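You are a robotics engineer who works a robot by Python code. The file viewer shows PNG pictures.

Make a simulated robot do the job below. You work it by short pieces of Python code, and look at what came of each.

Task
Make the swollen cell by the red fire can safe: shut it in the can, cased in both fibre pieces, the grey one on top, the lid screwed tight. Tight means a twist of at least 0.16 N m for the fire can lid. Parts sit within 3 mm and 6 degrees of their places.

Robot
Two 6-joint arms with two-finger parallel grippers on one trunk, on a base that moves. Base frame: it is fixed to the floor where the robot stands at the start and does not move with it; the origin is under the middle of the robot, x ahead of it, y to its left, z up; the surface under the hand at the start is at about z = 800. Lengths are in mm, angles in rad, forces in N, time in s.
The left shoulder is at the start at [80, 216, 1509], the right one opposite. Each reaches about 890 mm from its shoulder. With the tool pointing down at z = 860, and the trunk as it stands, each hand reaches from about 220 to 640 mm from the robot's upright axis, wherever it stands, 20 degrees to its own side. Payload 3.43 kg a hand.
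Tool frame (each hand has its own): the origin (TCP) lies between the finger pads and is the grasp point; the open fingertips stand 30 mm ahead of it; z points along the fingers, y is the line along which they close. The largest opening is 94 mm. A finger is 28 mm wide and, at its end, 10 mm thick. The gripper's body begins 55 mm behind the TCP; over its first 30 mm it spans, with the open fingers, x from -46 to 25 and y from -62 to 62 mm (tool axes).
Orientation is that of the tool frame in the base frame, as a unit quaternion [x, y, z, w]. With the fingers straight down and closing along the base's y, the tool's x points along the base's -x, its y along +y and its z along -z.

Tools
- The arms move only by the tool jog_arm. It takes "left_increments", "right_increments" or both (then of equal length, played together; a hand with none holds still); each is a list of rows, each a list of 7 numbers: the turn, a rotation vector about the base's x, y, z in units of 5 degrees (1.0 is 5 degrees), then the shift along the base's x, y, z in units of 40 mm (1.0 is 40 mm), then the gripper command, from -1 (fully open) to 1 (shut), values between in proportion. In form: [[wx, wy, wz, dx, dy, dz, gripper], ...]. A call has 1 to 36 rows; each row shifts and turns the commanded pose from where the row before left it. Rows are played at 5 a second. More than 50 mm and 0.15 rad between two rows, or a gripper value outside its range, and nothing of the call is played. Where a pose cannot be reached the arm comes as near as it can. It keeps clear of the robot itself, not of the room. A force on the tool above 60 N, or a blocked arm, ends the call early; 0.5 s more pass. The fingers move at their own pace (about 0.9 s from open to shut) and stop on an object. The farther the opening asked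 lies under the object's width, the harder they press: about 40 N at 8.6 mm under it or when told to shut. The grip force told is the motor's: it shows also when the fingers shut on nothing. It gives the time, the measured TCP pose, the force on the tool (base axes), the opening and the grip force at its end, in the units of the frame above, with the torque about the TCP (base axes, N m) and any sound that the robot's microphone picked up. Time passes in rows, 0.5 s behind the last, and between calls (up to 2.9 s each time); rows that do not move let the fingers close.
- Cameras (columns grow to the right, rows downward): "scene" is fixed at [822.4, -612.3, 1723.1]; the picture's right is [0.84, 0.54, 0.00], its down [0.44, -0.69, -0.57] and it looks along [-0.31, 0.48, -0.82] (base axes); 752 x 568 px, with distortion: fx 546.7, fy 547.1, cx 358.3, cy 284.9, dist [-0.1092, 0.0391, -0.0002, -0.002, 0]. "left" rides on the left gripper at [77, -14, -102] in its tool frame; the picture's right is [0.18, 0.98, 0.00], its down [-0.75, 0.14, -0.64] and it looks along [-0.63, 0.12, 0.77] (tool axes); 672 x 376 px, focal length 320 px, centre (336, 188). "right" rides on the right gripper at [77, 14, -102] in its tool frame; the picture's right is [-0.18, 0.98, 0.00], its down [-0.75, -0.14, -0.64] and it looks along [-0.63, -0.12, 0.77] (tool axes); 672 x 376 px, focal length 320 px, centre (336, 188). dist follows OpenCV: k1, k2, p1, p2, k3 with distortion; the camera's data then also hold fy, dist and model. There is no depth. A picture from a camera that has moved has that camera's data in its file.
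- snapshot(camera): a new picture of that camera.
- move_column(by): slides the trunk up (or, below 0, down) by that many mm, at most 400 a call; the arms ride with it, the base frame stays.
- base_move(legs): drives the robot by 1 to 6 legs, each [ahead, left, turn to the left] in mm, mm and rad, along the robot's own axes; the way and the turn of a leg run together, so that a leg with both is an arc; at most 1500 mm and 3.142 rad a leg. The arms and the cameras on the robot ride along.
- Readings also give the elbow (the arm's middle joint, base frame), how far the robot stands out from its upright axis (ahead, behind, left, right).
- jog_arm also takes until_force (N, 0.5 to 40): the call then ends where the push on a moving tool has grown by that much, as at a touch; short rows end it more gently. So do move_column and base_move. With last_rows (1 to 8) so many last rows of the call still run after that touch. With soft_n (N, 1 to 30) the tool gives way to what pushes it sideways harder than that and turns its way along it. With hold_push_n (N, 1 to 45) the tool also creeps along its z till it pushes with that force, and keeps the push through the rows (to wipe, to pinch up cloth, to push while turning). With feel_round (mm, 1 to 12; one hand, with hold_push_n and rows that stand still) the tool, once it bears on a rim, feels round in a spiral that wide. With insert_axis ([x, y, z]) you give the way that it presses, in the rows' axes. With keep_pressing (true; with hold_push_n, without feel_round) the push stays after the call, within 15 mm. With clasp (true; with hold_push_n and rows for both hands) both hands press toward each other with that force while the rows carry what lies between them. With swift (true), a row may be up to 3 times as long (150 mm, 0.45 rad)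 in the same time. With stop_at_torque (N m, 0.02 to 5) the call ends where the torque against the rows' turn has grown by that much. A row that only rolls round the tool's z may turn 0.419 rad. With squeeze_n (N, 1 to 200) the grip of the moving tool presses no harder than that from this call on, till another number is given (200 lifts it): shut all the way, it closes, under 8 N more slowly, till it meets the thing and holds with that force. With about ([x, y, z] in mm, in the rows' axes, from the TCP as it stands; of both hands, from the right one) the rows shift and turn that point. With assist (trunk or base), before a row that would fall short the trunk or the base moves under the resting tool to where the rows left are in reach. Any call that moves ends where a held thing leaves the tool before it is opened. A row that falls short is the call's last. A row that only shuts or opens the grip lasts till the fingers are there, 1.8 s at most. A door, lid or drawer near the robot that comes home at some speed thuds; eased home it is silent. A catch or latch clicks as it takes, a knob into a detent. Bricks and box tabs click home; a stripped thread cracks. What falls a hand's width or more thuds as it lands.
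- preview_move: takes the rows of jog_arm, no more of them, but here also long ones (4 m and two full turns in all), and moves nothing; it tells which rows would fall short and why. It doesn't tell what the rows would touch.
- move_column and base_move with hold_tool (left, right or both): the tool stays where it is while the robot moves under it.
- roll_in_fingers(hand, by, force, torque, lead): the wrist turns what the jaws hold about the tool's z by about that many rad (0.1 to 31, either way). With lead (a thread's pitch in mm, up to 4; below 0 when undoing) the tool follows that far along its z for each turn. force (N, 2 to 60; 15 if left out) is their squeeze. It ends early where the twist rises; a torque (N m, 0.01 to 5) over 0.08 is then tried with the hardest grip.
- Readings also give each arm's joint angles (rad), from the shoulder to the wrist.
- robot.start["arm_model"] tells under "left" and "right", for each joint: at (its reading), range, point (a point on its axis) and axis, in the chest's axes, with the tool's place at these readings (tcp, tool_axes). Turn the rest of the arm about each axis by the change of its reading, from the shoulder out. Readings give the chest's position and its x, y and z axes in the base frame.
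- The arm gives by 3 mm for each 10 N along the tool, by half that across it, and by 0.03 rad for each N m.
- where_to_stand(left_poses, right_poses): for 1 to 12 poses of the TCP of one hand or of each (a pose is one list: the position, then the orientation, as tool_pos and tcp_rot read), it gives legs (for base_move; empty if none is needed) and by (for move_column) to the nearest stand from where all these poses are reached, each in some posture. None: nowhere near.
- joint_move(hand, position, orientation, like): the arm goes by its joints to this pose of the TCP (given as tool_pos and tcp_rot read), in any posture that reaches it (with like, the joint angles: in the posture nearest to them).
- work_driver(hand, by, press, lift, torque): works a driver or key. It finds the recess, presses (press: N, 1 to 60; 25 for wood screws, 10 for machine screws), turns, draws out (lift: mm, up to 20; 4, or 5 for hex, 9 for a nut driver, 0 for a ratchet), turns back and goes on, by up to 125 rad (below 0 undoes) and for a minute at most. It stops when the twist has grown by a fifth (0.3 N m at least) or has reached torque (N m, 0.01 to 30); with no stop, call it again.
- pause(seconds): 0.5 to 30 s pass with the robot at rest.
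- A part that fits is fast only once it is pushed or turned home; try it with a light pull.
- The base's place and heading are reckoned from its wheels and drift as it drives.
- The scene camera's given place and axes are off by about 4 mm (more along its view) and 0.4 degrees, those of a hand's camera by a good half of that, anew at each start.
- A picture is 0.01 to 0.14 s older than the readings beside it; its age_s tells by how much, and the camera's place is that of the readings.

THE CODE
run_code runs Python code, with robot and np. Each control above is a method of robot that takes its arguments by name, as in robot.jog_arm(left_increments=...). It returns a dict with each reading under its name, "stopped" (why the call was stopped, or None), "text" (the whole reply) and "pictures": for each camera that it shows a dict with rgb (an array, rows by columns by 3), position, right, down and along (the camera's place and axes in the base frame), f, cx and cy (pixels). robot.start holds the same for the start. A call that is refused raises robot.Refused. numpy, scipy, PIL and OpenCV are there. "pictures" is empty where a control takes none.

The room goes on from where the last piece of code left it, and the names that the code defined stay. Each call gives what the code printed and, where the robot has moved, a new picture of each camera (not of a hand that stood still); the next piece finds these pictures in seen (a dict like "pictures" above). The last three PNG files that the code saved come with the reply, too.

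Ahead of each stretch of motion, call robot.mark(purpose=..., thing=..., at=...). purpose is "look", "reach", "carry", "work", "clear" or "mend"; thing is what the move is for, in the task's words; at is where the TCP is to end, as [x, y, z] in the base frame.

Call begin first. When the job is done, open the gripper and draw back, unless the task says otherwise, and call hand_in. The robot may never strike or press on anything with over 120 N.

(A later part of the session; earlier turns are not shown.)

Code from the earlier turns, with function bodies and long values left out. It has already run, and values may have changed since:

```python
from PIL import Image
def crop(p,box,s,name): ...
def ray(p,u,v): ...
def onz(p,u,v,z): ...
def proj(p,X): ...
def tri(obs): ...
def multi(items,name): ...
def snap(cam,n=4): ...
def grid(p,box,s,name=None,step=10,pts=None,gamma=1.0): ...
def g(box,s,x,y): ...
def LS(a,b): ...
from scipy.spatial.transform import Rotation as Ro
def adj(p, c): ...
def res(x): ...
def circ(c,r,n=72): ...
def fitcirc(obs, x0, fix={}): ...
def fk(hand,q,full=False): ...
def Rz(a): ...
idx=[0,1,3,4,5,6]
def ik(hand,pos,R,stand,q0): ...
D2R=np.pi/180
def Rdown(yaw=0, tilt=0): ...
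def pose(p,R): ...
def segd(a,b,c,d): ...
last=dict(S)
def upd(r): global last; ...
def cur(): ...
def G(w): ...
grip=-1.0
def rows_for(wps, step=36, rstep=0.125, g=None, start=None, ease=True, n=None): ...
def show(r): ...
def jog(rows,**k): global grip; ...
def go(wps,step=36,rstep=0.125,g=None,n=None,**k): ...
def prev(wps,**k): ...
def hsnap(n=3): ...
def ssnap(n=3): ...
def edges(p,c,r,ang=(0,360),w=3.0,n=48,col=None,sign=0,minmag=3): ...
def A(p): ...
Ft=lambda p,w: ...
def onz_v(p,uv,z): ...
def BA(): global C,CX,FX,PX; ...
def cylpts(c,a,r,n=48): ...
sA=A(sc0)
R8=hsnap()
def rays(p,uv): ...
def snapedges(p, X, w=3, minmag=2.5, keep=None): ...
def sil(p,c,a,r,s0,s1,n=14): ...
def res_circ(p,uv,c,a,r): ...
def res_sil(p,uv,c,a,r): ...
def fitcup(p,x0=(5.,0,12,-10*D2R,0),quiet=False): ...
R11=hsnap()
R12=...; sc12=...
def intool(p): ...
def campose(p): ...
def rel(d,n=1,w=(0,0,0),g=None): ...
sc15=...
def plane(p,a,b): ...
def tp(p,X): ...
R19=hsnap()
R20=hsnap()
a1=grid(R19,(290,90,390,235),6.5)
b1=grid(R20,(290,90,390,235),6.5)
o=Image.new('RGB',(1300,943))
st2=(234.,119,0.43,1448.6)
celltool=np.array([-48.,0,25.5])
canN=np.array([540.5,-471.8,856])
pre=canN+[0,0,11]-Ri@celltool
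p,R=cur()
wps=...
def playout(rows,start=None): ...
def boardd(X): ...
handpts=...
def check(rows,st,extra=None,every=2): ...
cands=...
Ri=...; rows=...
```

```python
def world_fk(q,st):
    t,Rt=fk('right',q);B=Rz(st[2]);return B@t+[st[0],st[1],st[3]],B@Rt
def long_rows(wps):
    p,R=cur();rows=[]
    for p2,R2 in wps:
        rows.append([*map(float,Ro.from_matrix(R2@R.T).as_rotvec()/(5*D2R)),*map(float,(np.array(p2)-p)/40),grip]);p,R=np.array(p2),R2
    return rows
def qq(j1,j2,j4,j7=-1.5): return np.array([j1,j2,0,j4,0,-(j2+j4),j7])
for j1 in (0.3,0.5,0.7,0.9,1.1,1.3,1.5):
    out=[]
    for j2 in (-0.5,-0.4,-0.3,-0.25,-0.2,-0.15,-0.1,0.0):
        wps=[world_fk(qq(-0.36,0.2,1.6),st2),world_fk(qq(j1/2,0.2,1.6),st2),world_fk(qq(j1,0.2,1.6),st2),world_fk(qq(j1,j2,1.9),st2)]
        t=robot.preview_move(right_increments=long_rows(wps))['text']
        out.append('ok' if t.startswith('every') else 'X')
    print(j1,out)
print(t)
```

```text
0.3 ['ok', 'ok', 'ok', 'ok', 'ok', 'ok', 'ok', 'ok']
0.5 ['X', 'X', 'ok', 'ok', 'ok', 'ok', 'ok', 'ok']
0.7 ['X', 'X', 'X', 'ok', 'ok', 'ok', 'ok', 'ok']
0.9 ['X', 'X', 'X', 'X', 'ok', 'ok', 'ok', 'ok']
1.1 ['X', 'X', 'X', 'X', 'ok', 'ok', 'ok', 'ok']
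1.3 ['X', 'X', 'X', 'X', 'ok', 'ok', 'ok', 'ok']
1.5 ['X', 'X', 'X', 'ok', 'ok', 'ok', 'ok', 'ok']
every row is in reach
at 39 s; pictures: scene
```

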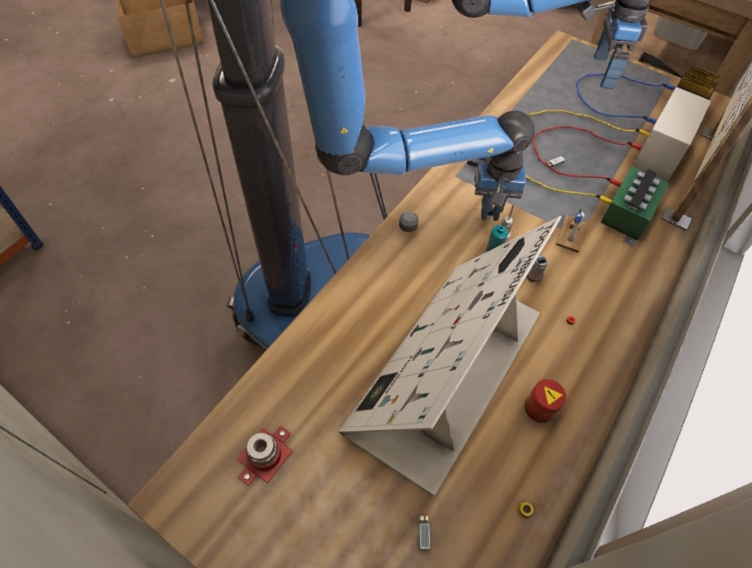

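```python
robot.mark(purpose='carry',thing='swollen cell',at=[523,174,855])
r=upd(robot.base_move(legs=[[-115,25,0]]));show(r);print(r['robot x, y, heading'])
st3=(*r['robot x, y, heading'],r['chest position'][2])
R21=hsnap();sc21=ssnap()
p,R=cur()
Ri=Rdown(100,90);pre=canN+[0,0,11]-Ri@celltool
wps=[([540,135,900],Rdown(114,0)),([562,10,920],Rdown(106,5)),([565,-180,925],Rdown(98,22)),([550,-350,928],Rdown(98,60)),([539,-425,921],Rdown(100,84)),(pre,Ri)]
rows=rows_for(wps,step=36);print(len(rows),pre);check(rows,st3,[celltool]);print(robot.preview_move(right_increments=rows)['text'])
Image.fromarray(R21['rgb']).resize((1344,752),Image.BICUBIC).save('a.png')
```

```text
stop: None | pos [520.3 171.2 854.1] z [-0.002, 0.001, -1.0] x [0.453, -0.892, -0.002] | F [0.0, 0.4, 0.1] T [0.01, -0.04, 0.01] | open 15.0 18.3 | q [-0.36, -0.04, 0.0, 1.648, 0.002, -1.607, -1.251] | chest [117.4, 90.5, 1449.3]
[119.7, 90.9, 0.432]
23 [ 536.07 -446.69  915.  ]
0 [525. 165. 865.] [-0.34 -0.05  1.69  0.   -1.64 -1.26] 0.0 elb [ 296.  -58. 1086.] hand-board 137 zmin 835 fore-board 258
2 [542. 128. 903.] [-0.23 -0.08  1.83 -0.01 -1.76 -1.32] 0.0 elb [ 289.  -66. 1085.] hand-board 112 zmin 873 fore-board 247
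4 [557.  62. 916.] [-0.06 -0.13  1.93 -0.05 -1.81 -1.43] 0.0 elb [ 273.  -77. 1085.] hand-board 69 zmin 885 fore-board 231
6 [563.  -8. 921.] [ 0.13 -0.18  1.99 -0.12 -1.81 -1.56] 0.0 elb [ 254.  -80. 1086.] hand-board 64 zmin 889 fore-board 228
8 [564. -77. 923.] [ 0.29 -0.22  2.01 -0.23 -1.78 -1.69] 0.0 elb [ 241.  -77. 1088.] hand-board 63 zmin 888 fore-board 227
10 [ 565. -145.  924.] [ 0.46 -0.23  2.01 -0.33 -1.71 -1.83] 0.0 elb [ 236.  -70. 1088.] hand-board 62 zmin 885 fore-board 225
12 [ 564. -210.  926.] [ 0.59 -0.23  1.97 -0.47 -1.58 -1.91] 0.0 elb [ 235.  -64. 1088.] hand-board 61 zmin 880 fore-board 221
14 [ 559. -275.  927.] [ 0.69 -0.25  1.91 -0.68 -1.38 -1.93] 0.0 elb [ 231.  -58. 1089.] hand-board 64 zmin 876 fore-board 216
16 [ 552. -333.  928.] [ 0.8  -0.25  1.79 -0.91 -1.14 -1.85] 0.0 elb [ 233.  -53. 1089.] hand-board 70 zmin 874 fore-board 208
18 [ 546. -379.  927.] [ 0.9  -0.22  1.63 -1.23 -0.93 -1.64] 0.0 elb [ 242.  -51. 1088.] hand-board 79 zmin 873 fore-board 195
20 [ 540. -420.  922.] [ 1.02 -0.16  1.4  -1.71 -0.81 -1.24] 0.0 elb [ 265.  -60. 1086.] hand-board 89 zmin 871 fore-board 179
22 [ 536. -447.  915.] [ 1.1  -0.08  1.2  -2.02 -0.83 -0.95] 0.0 elb [ 289.  -77. 1085.] hand-board 86 zmin 867 fore-board 165
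right hand would fall short: row 17, 18, 19, 20, 21, 22, 23 (row 17: the arm would meet the robot's body; short by 14.0 mm and 0.052 rad; another posture of the arm reaches the last pose; with assist the robot looks for a place from which the rows are in reach)
at 41 s; pictures: scene, right, left, a.png
```

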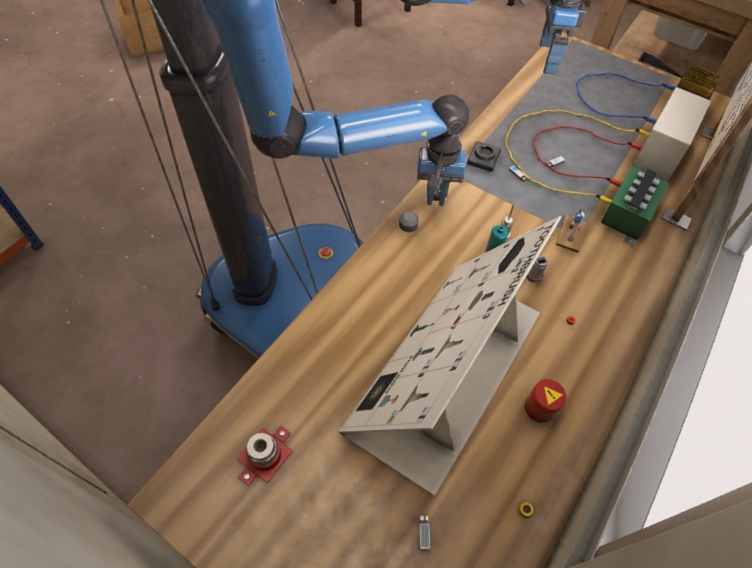

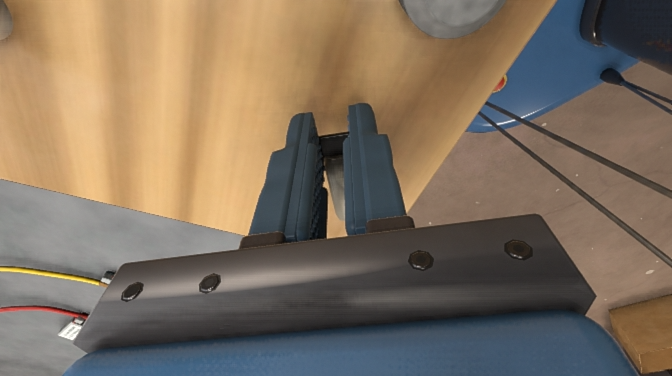

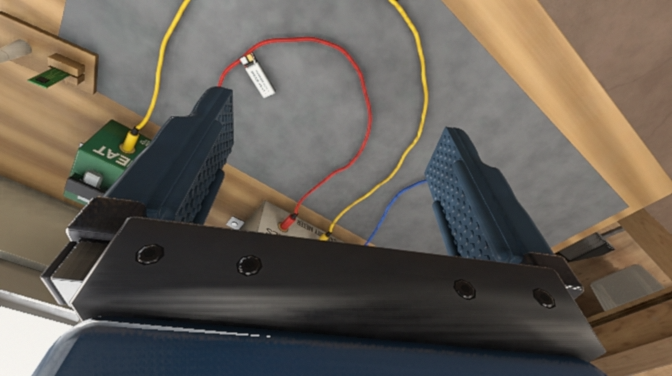

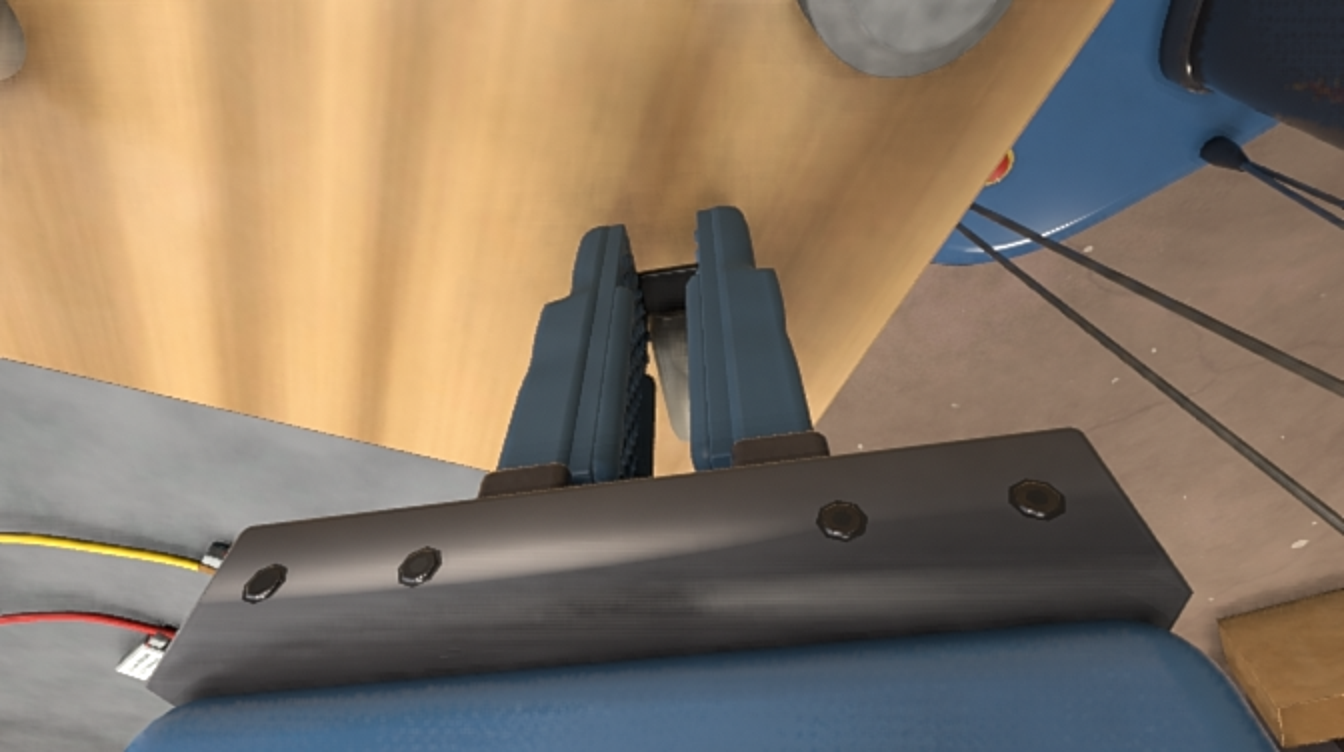

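```python
Ri=Rdown(92,90);pre=canN+[0,0,12]-Ri@celltool
wps=[([542,135,900],Rdown(113,0)),([568,10,920],Rdown(100,5)),([575,-180,925],Rdown(88,20)),([560,-360,928],Rdown(87,57)),([543,-430,922],Rdown(90,83)),(pre,Ri)]
rows=rows_for(wps,step=34);print(len(rows),pre);check(rows,st3,[celltool],3);pv=robot.preview_move(right_increments=rows)['text'];print(pv)
if pv.startswith('every'):
    robot.mark(purpose='carry',thing='swollen cell',at=[float(v) for v in pre])
    jog(rows)
    R22=hsnap();sc22=ssnap(5)
    grid(sc22,(225,395,305,490),11,'a.png',10,gamma=0.7)
    grid(R22,(280,90,400,245),6,'b.png',10)
```

```text
24 [ 539.61 -446.32  916.  ]
0 [525. 166. 865.] [-0.34 -0.05  1.68  0.   -1.64 -1.25] 0.0 elb [ 297.  -58. 1086.] hand-board 137 zmin 835 fore-board 257
3 [552. 103. 909.] [-0.16 -0.09  1.87 -0.03 -1.79 -1.32] 0.0 elb [ 286.  -69. 1085.] hand-board 88 zmin 879 fore-board 237
6 [568.   4. 920.] [ 0.11 -0.15  1.96 -0.1  -1.82 -1.44] 0.0 elb [ 264.  -78. 1086.] hand-board 59 zmin 889 fore-board 221
9 [573. -94. 923.] [ 0.35 -0.18  1.98 -0.24 -1.81 -1.6 ] 0.0 elb [ 255.  -74. 1086.] hand-board 55 zmin 888 fore-board 213
12 [ 575. -191.  925.] [ 0.57 -0.16  1.93 -0.39 -1.72 -1.75] 0.0 elb [ 263.  -69. 1086.] hand-board 52 zmin 883 fore-board 202
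15 [ 568. -296.  927.] [ 0.72 -0.14  1.81 -0.72 -1.48 -1.82] 0.0 elb [ 268.  -67. 1086.] hand-board 57 zmin 876 fore-board 186
18 [ 557. -377.  928.] [ 0.85 -0.12  1.61 -1.08 -1.2  -1.67] 0.0 elb [ 277.  -69. 1085.] hand-board 74 zmin 873 fore-board 166
21 [ 543. -429.  922.] [ 0.97 -0.06  1.3  -1.62 -1.03 -1.26] 0.0 elb [ 295.  -79. 1086.] hand-board 77 zmin 871 fore-board 145
23 [ 540. -446.  916.] [ 1.03 -0.01  1.14 -1.88 -1.01 -1.03] 0.0 elb [ 309.  -90. 1087.] hand-board 77 zmin 868 fore-board 138
every row is in reach
stop: None | pos [ 540.7 -447.1  917.3] z [0.035, -0.999, -0.003] x [-0.001, -0.003, 1.0] | F [0.3, 0.2, 1.1] T [0.0, -0.01, 0.0] | open 15.0 18.1 | q [1.023, -0.014, 0.0, 1.148, -1.866, -1.007, -1.049] | chest [119.6, 92.8, 1448.3]
   ["right joints allow a turn about the tool's z of: [4.014, -1.92]"]
at 47 s; pictures: scene, right, a.png, b.png
```

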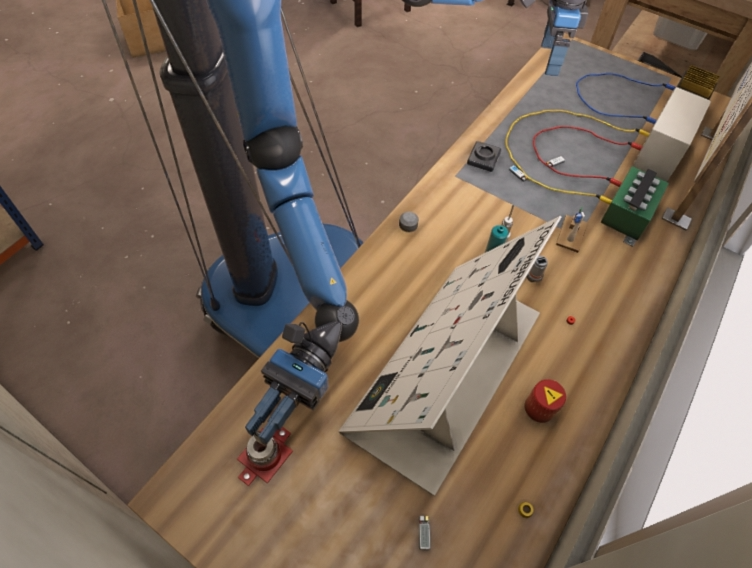

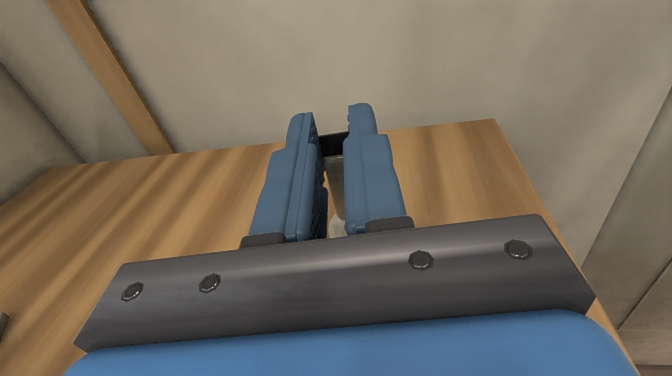

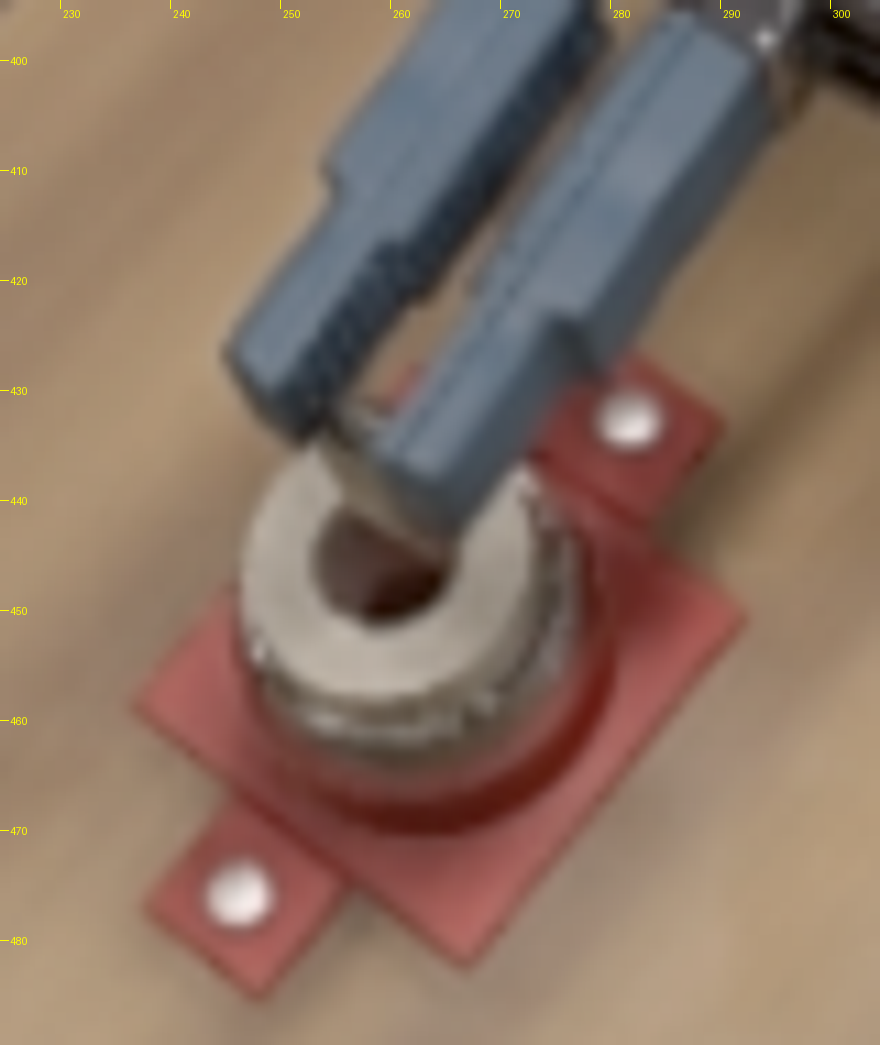

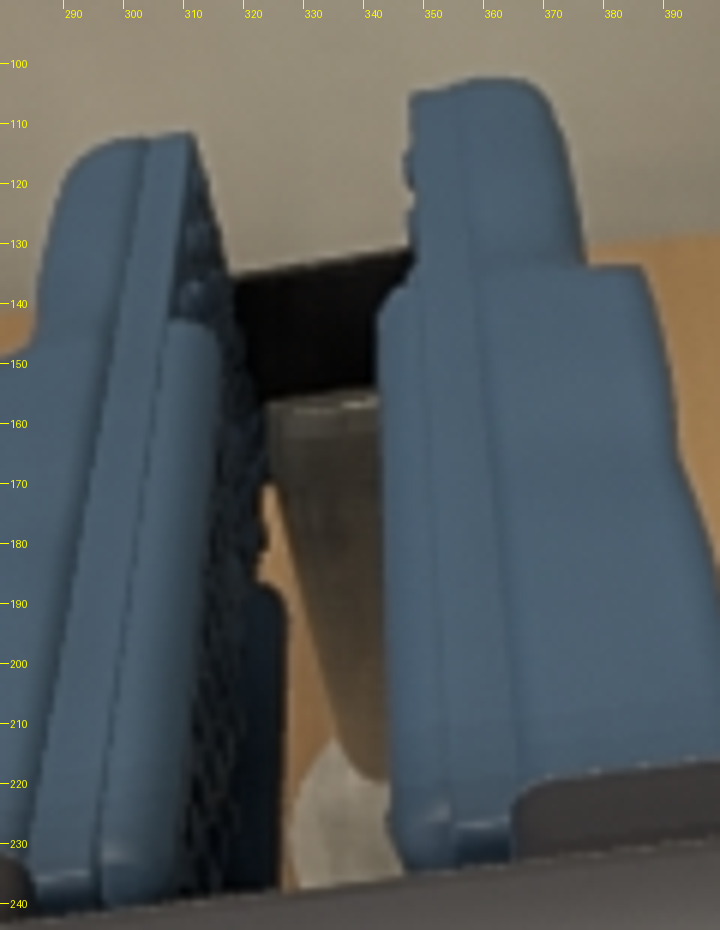

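```python
def fingermodel(w):
    P_=[]
    for sy in (-1,1):
        for yy in (w/2+1.2,w/2+10):
            for xx in (-13.7,13.7):
                for zz in np.arange(30,4,-5): P_.append([xx,sy*yy,zz])
    return np.array(P_)
cellm=np.array([[x,y,z] for x in (-48,) for y in np.arange(-7,7.1,3.5) for z in (22.5,28.5)]+[[3.5,y,z] for y in np.arange(-7,7.1,3.5) for z in (24,29)])
p22,R22r=campose(R22);p22=(p22+R22['tcp'])/2;print(p22)
off=np.array([0,2.3,0])
T=lambda X,p=p22,R=R22r,o=off: p+o+np.array(X)@R.T
a1=grid(sc22,(235,410,290,465),13,pts=[(proj(sA,T(fingermodel(15))),(255,0,0)),(proj(sA,T(cellm)),(0,255,0)),(proj(sA,circ([540.5,-469.5,853],10.8,24)),(255,255,0))],gamma=0.7)
p12,R12r=campose(R12);p12=(p12+R12['tcp'])/2
b1=grid(sc12,(228,410,283,465),13,pts=[(proj(sA,T(fingermodel(40.1),p12,R12r,0)),(255,0,0))],gamma=0.7)
o=Image.new('RGB',(1430,715));o.paste(a1,(0,0));o.paste(b1,(715,0));o.save('a.png')
q=A(R22)
grid(R22,(305,195,365,245),14,'b.png',10,pts=[(proj(q,circ([540.5,-471.8,855],21,144)),(255,0,0)),(proj(q,circ([540.5,-471.8,855],10.8)),(255,255,0)),(proj(intool(R22),cellm),(0,255,0))])
ims=[grid(R22,(480,105,512,135),12,step=5),grid(R12,(640,110,672,140),12,step=5),grid(R8,(38,255,70,285),12,step=5),grid(R11,(12,268,44,298),12,step=5)]
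o=Image.new('RGB',(1536,360));[o.paste(i,(384*k,0)) for k,i in enumerate(ims)];o.save('c.png')
```

```text
[ 540.08 -446.45  916.42]
at 47 s; pictures: a.png, b.png, c.png
```

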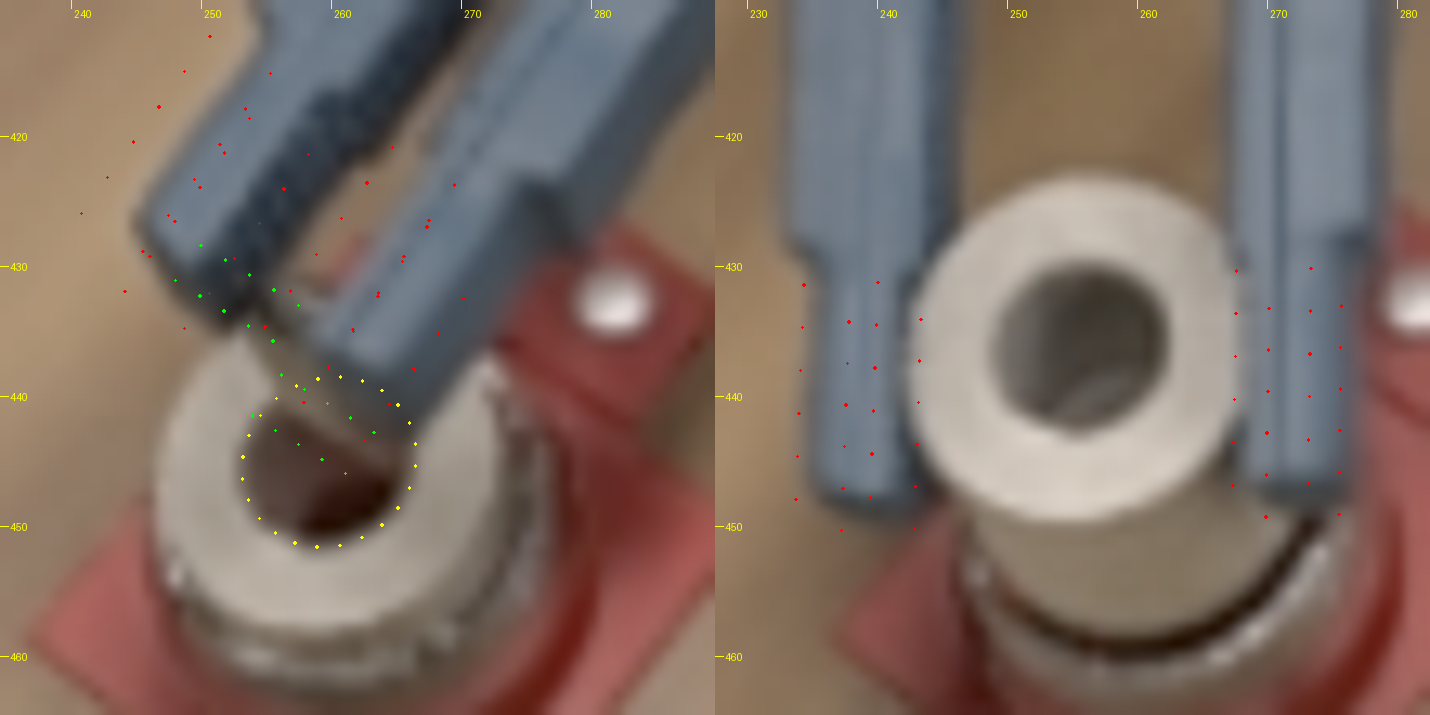

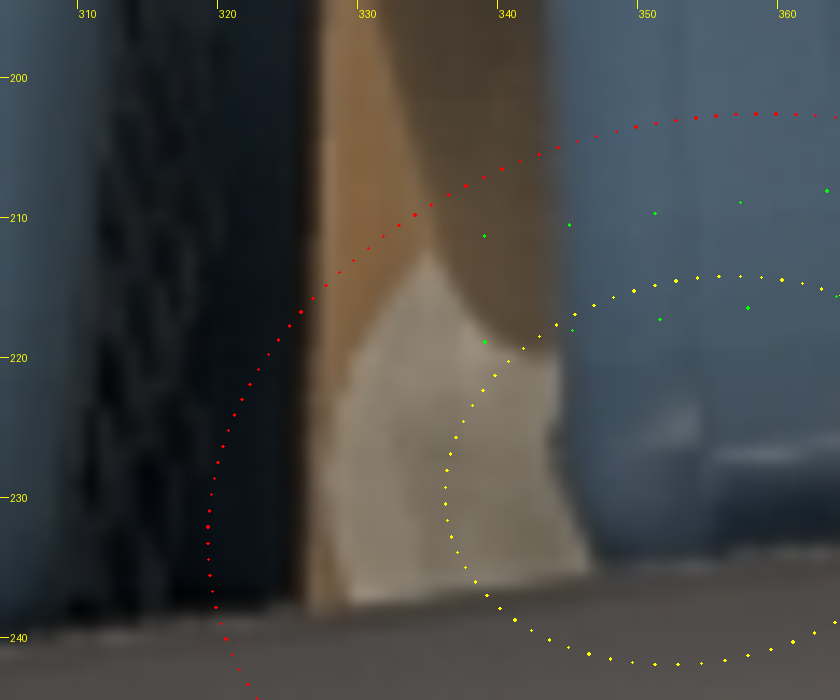

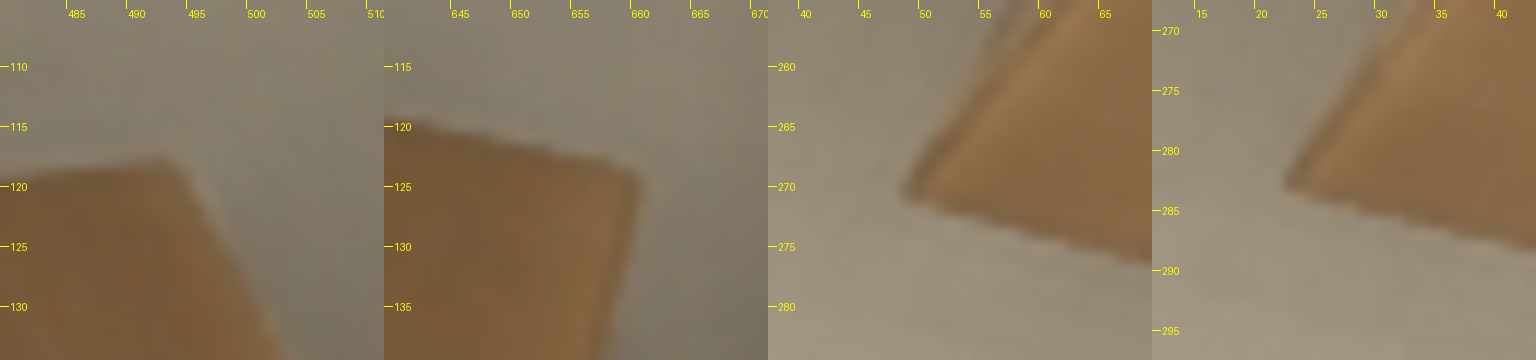

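```python
qt=intool(R22)
qw=dict(qt);qw['position']=p22+R22r@qt['position']
for k in ('right','down','along'):qw[k]=R22r@qt[k]
for z in (853,854.5,856):
    c0=np.array([535.8,-473,z])
    for it in range(3):
        X=circ(c0,20.9,360);U=proj(qw,X);keep=(U[:,0]<335)&(U[:,1]>213.5)&(U[:,1]<235.5)
        e=snapedges(qw,X,w=1.4,keep=keep)
        x,er=fitcirc([(qw,e)],[*c0,20.9],{2:z,3:20.9});c0=x[:3]
    print(z,len(e),x,er)
for o_ in ([4.5,5,0],[4.5,3,0]):
    pass
ims=[grid(sc22,(235,410,290,465),13,pts=[(proj(sA,T(fingermodel(15),o=np.array(o_))),(255,0,0)),(proj(sA,T(cellm,o=np.array(o_))),(0,255,0))],gamma=0.7) for o_ in ([4.5,5.5,0],[4.5,3.5,0])]
o=Image.new('RGB',(1430,715));o.paste(ims[0],(0,0));o.paste(ims[1],(715,0));o.save('a.png')
```

```text
853 15 [ 536.38 -473.29  853.     20.9 ] 0.20794155321607233
854.5 26 [ 536.64 -475.71  854.5    20.9 ] 0.07814734831573172
856 26 [ 536.24 -474.26  856.     20.9 ] 0.09063042380698501
at 47 s; pictures: a.png
```

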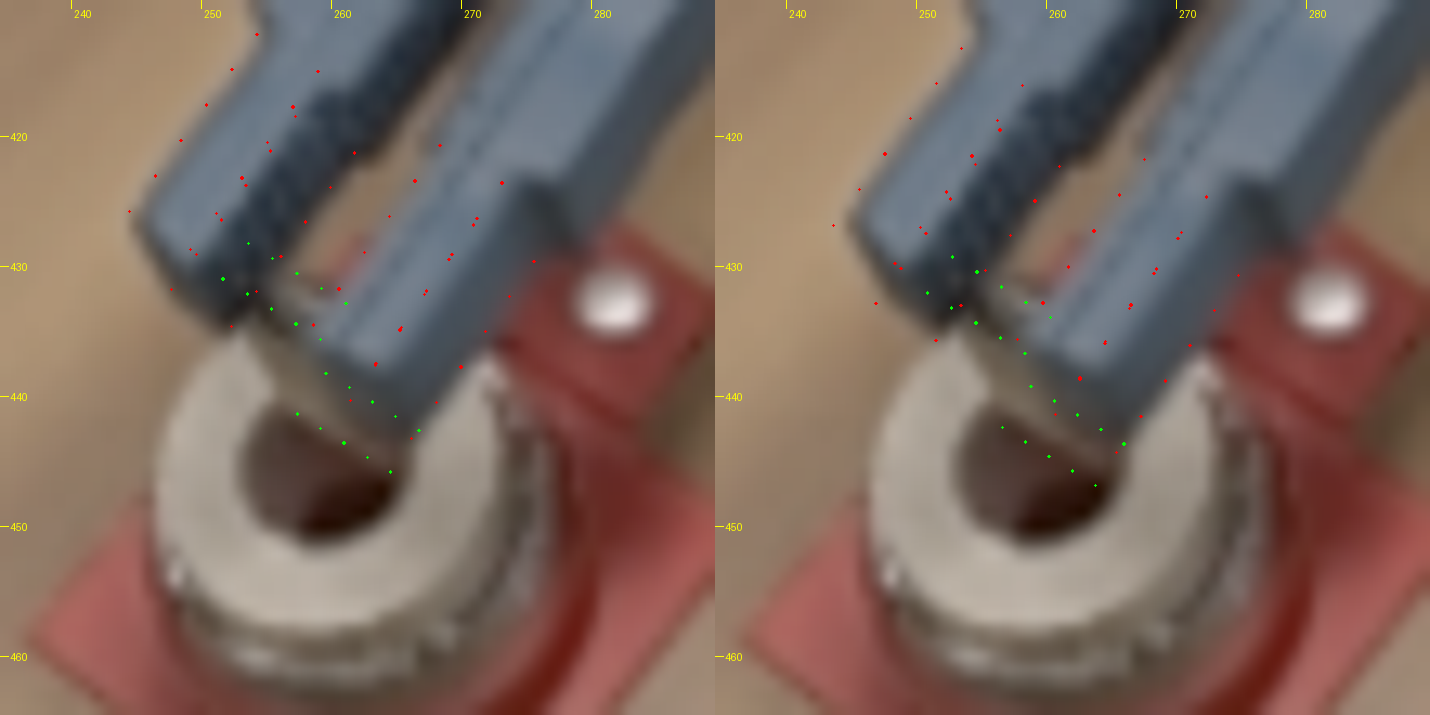

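```python
canN=np.array([536.3,-475.0,855])
robot.mark(purpose='carry',thing='swollen cell',at=[535.5,-449.5,871])
jog(rel([-3.6,-2.3,-2.5],1)+rel([-1.0,-0.7,-3.5],1)+rel([0,0,-39.5],8),until_force=3.5)
R23=hsnap();sc23=ssnap(5)
grid(sc23,(225,395,305,490),11,'a.png',10,gamma=0.7)
grid(R23,(270,90,410,245),6,'b.png',10)
```

```text
stop: None | pos [ 534.9 -450.   871.6] z [0.034, -0.999, -0.004] x [-0.002, -0.004, 1.0] | F [0.5, -0.1, -0.6] T [0.0, -0.02, -0.01] | open 15.0 18.1 | q [1.042, 0.087, 0.0, 0.848, -1.99, -1.063, -0.824] | chest [119.6, 92.7, 1448.3]
   ["right joints allow a turn about the tool's z of: [3.84, -2.094]"]
at 49 s; pictures: scene, right, a.png, b.png
```

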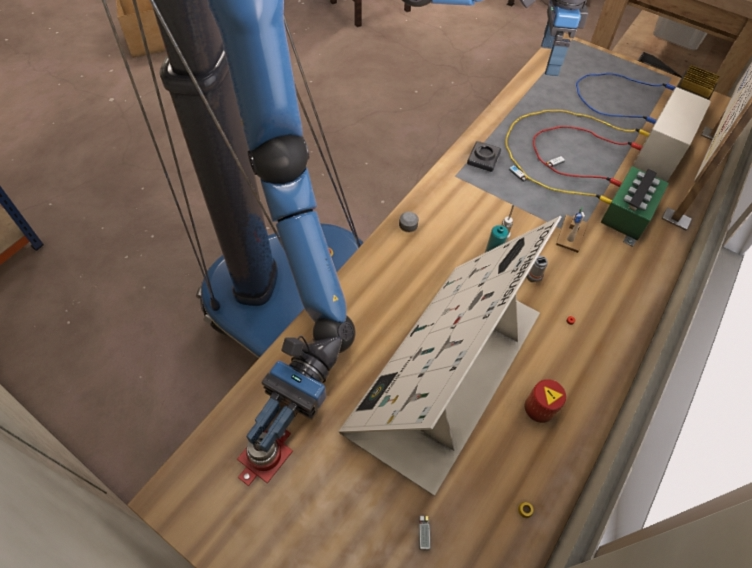

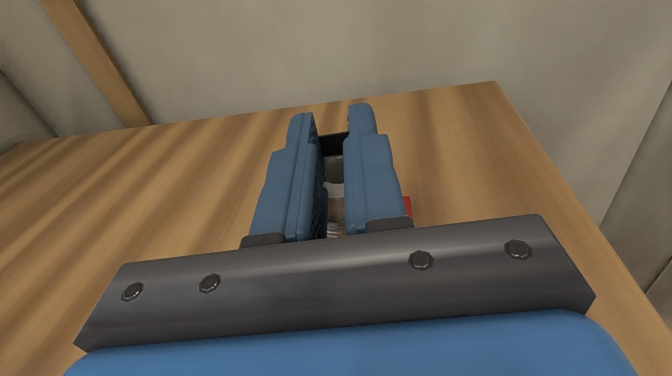

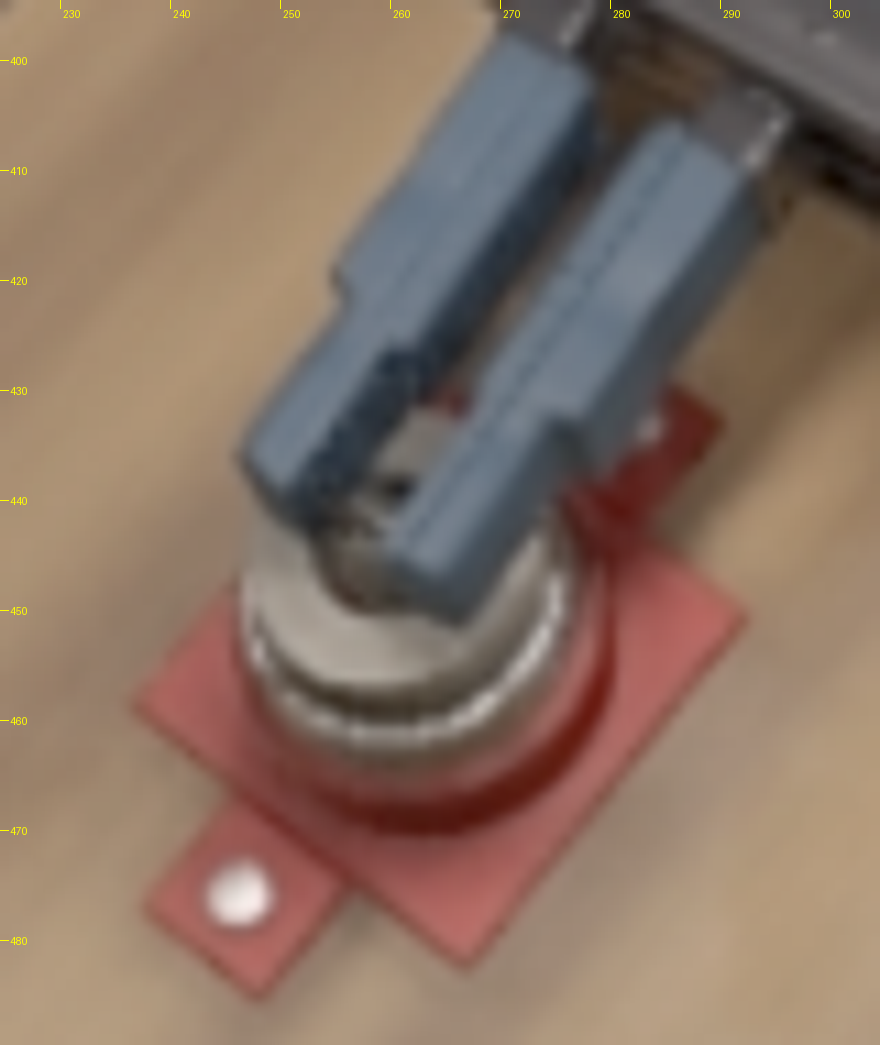

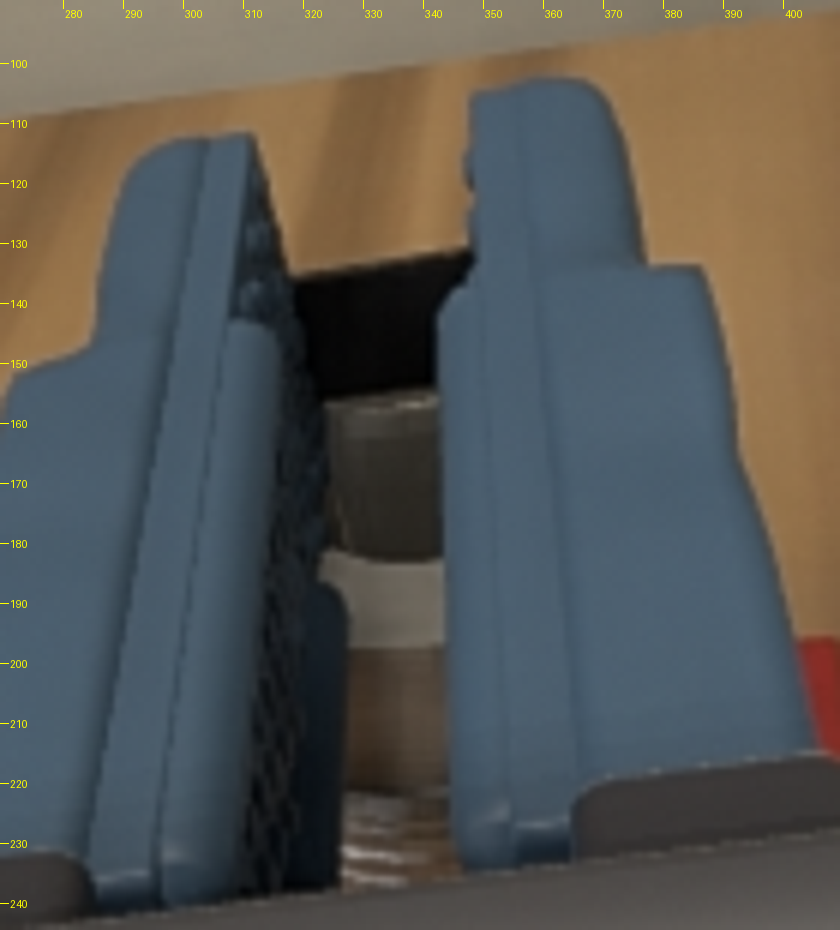

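```python
robot.mark(purpose='clear',thing='swollen cell',at=[535,-450,871])
jog(rel([0,0,0],1,g=G(60)))
R24=hsnap();sc24=ssnap(5)
q=A(R24)
grid(sc24,(230,415,295,480),13,'a.png',10,gamma=0.7)
grid(R24,(270,110,410,245),7,'b.png',10,pts=[(proj(q,circ(canN,20.9)),(255,0,0))],gamma=0.8)
```

```text
stop: None | pos [ 535.1 -450.   871.7] z [0.035, -0.999, -0.003] x [-0.001, -0.003, 1.0] | F [-0.2, -0.4, 0.4] T [-0.02, -0.01, 0.01] | open 60.1 0.0 | q [1.04, 0.087, 0.0, 0.848, -1.988, -1.063, -0.826] | chest [119.4, 92.8, 1448.3]
   ["right joints allow a turn about the tool's z of: [3.84, -2.094]"]
at 50 s; pictures: scene, right, a.png, b.png
```

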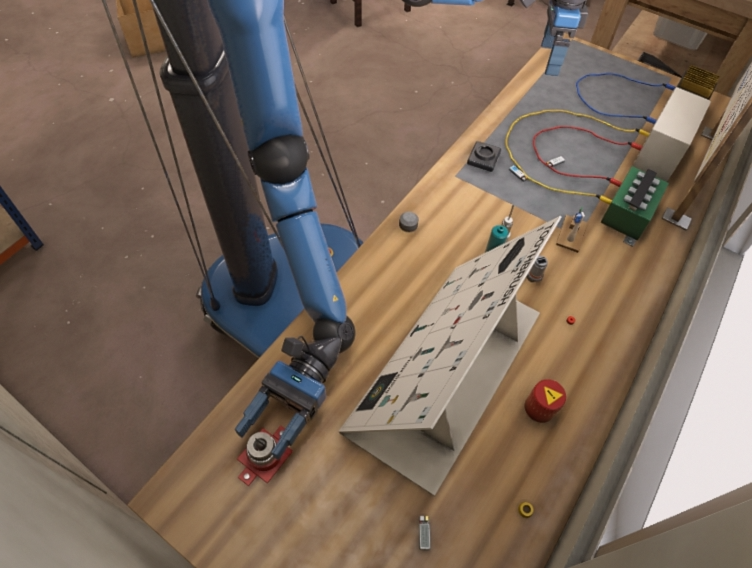

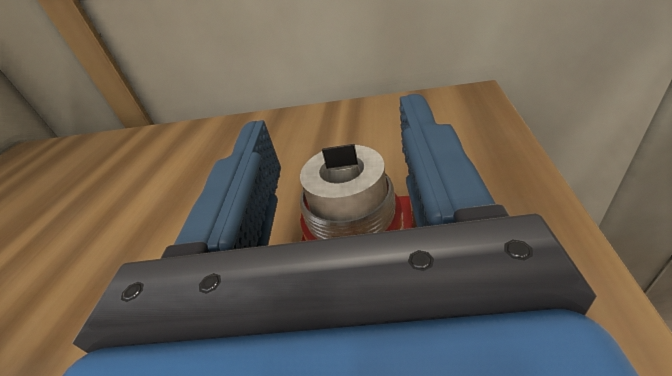

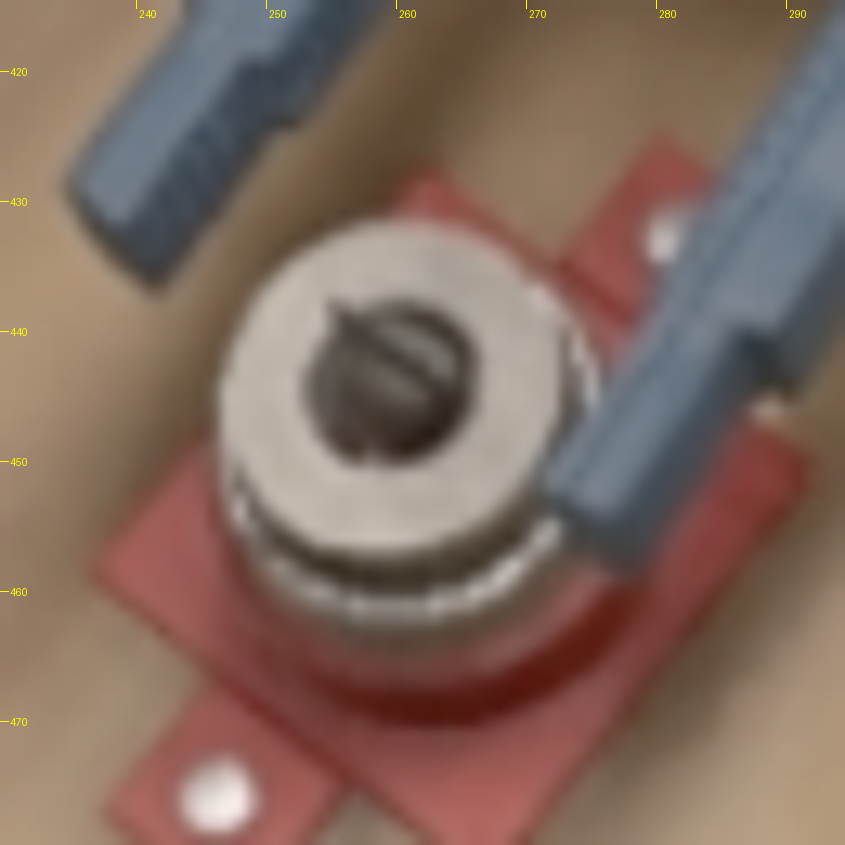

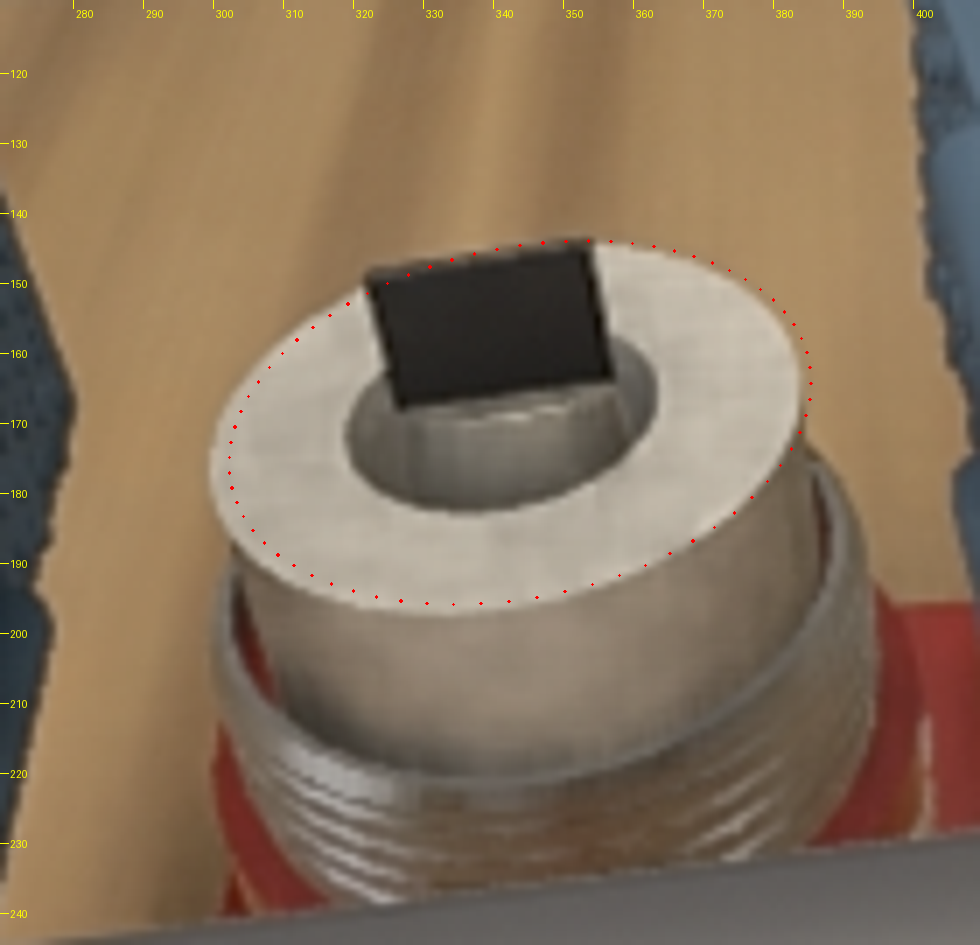

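```python
def wcam(p,pos=None,R=None):
    qt=intool(p);p_,R_=campose(p)
    pos=(p_+p['tcp'])/2 if pos is None else pos;R=R_ if R is None else R
    qw=dict(qt);qw['position']=pos+R@qt['position']
    for k in ('right','down','along'):qw[k]=R@qt[k]
    return qw
pos24=np.mean([campose(R24)[0],R24['tcp'],campose(R23)[0],R23['tcp']],0);print(pos24)
q24=wcam(R24,pos24);b8=(270,110)
X=circ([537,-474.5,855],20.9,90);U=proj(q24,X)
eo=snapedges(q24,X,w=3,keep=~((U[:,0]>319)&(U[:,0]<357)&(U[:,1]<160)))
print('cup top',fitcirc([(q24,eo)],[537,-474.5,855,20.9],{3:20.9}),fitcirc([(q24,eo)],[537,-474.5,855,20.9],{2:855}))
rim_in=[g(b8,7,*q) for q in [(230,590),(238,645),(280,710),(370,762),(480,776),(600,752),(720,690),(800,615),(832,530),(815,472)]]
print('rim inner',fitcirc([(q24,rim_in)],[537,-474.5,840,22],{2:840.4}),fitcirc([(q24,rim_in)],[537,-474.5,840,22]))
s24=A(sc24)
print('scene cup',fitcirc([(s24,edges(s24,[540.5,-469,855],20.9,w=2,ang=(90,330)))],[540.5,-469,855,20.9],{2:855}),fitcirc([(A(sc15),edges(A(sc15),[540.5,-469,855],20.9,w=2,ang=(90,330)))],[540.5,-469,855,20.9],{2:855}))
s24b=dict(s24);s24b['position']=s24['position']+[-4.3,-5.5,0]
print('tab corner',tri([(q24,*g(b8,7,593,242)),(s24b,*g((230,415),13,328,303))]))
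print('grey now',fitcirc([(wcam(R21),[g((0,0),2,*q) for q in [(803,5),(828,45),(870,72),(900,77),(950,62),(990,28),(1008,3)]])],[488,100,816,20.5],{3:20.5}))
grid(R21,(390,0,520,50),9,'a.png',gamma=0.8)
grid(sc24,(390,203,428,241),18,'b.png',gamma=0.8)
```

```text
[ 535.49 -449.32  871.6 ]
cup top (array([ 536.52, -473.37,  856.4 ,   20.9 ]), 0.09146216509373015) (array([ 536.82, -475.28,  855.  ,   21.22]), 0.09284988496211709)
rim inner (array([ 537.68, -477.11,  840.4 ,   22.93]), 0.28547862205619473) (array([ 517.1 , -347.72,  948.81,    0.  ]), 3.563842121081769e-08)
scene cup (array([ 540.07, -468.81,  855.  ,   21.  ]), 0.4507704344130738) (array([ 541.13, -470.13,  855.  ,   21.02]), 0.29135215807033427)
tab corner (array([ 527.8 , -472.85,  869.57]), [0.21, 0.21])
grey now (array([496.65,  98.8 , 821.7 ,  20.5 ]), 0.2939776342780513)
at 50 s; pictures: a.png, b.png
```

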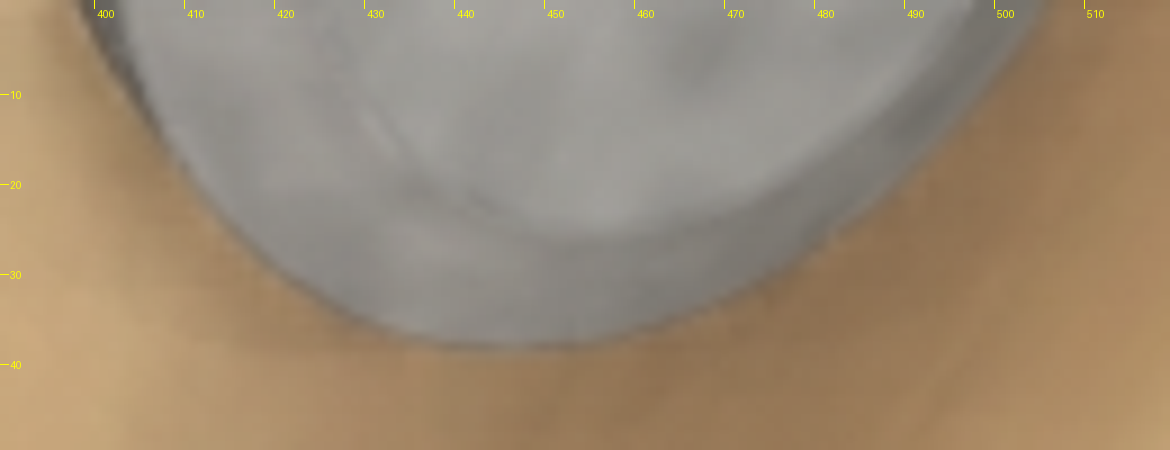

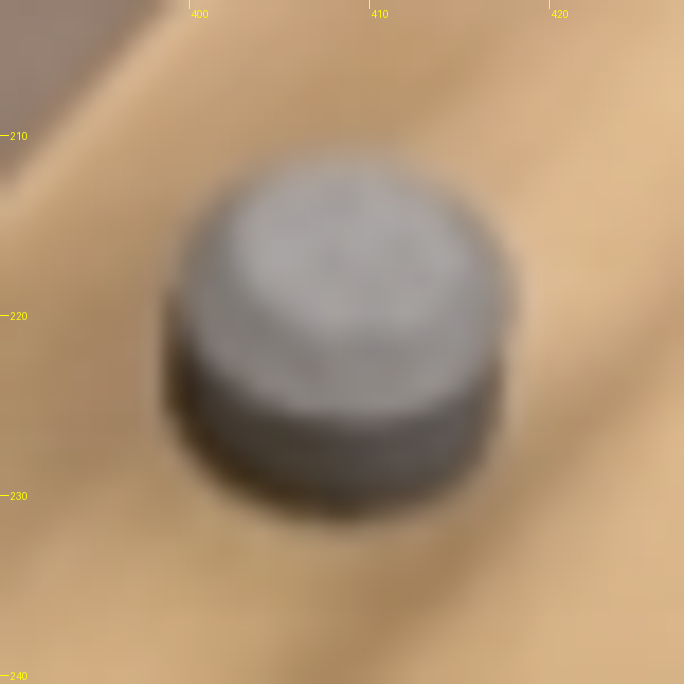

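```python
p,R=cur()
gh=np.array([493,101.,880])
Rg=Rdown(90,0)
wps=[(p+[3,14,32],Rdown(91,86)),([560,-360,928],Rdown(87,57)),([573,-180,925],Rdown(88,20)),([545,10,915],Rdown(90,3)),([500,90,895],Rg),(gh,Rg)]
rows=rows_for(wps,step=38);print(len(rows));check(rows,st3,None,3);pv=robot.preview_move(right_increments=rows)['text'];print(pv)
if pv.startswith('every'):
    robot.mark(purpose='reach',thing='grey fibre piece',at=[493,101,831])
    jog(rows)
    R25=hsnap();sc25=ssnap(5)
    grid(R25,(270,40,410,180),7,'a.png',10,gamma=0.8)
    grid(sc25,(230,415,295,480),13,'b.png',10,gamma=0.7)
```

```text
21
0 [ 536. -445.  886.] [ 1.03  0.03  0.99 -1.91 -1.03 -0.94] 0.0 elb [ 322.  -99. 1088.] hand-board 65 zmin 841 fore-board 128
3 [ 549. -402.  922.] [ 0.9  -0.11  1.48 -1.31 -1.08 -1.51] 0.0 elb [ 281.  -71. 1085.] hand-board 77 zmin 897 fore-board 157
6 [ 563. -339.  928.] [ 0.79 -0.13  1.72 -0.87 -1.35 -1.78] 0.0 elb [ 272.  -68. 1085.] hand-board 62 zmin 898 fore-board 177
9 [ 571. -238.  926.] [ 0.64 -0.16  1.89 -0.53 -1.63 -1.8 ] 0.0 elb [ 263.  -68. 1086.] hand-board 54 zmin 893 fore-board 197
12 [ 571. -131.  924.] [ 0.45 -0.18  1.97 -0.28 -1.79 -1.62] 0.0 elb [ 254.  -71. 1086.] hand-board 56 zmin 891 fore-board 211
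15 [553. -22. 918.] [ 0.18 -0.21  2.   -0.1  -1.82 -1.33] 0.0 elb [ 246.  -81. 1087.] hand-board 72 zmin 886 fore-board 230
18 [509.  76. 902.] [-0.15 -0.23  1.98 -0.01 -1.75 -0.99] 0.0 elb [ 243.  -98. 1088.] hand-board 104 zmin 872 fore-board 263
20 [493. 101. 880.] [-0.25 -0.23  1.91  0.   -1.68 -0.88] 0.0 elb [ 246. -102. 1088.] hand-board 113 zmin 850 fore-board 269
every row is in reach
stop: None | pos [494.2 103.5 880.4] z [0.004, -0.004, -1.0] x [0.004, -1.0, 0.004] | F [-0.3, -0.2, 0.3] T [0.0, 0.01, 0.01] | open 60.1 0.0 | q [-0.264, -0.225, 0.0, 1.908, -0.007, -1.684, -0.885] | chest [119.7, 92.9, 1448.3]
   ["right joints allow a turn about the tool's z of: [3.84, -2.094]"]
at 55 s; pictures: scene, right, a.png, b.png
```

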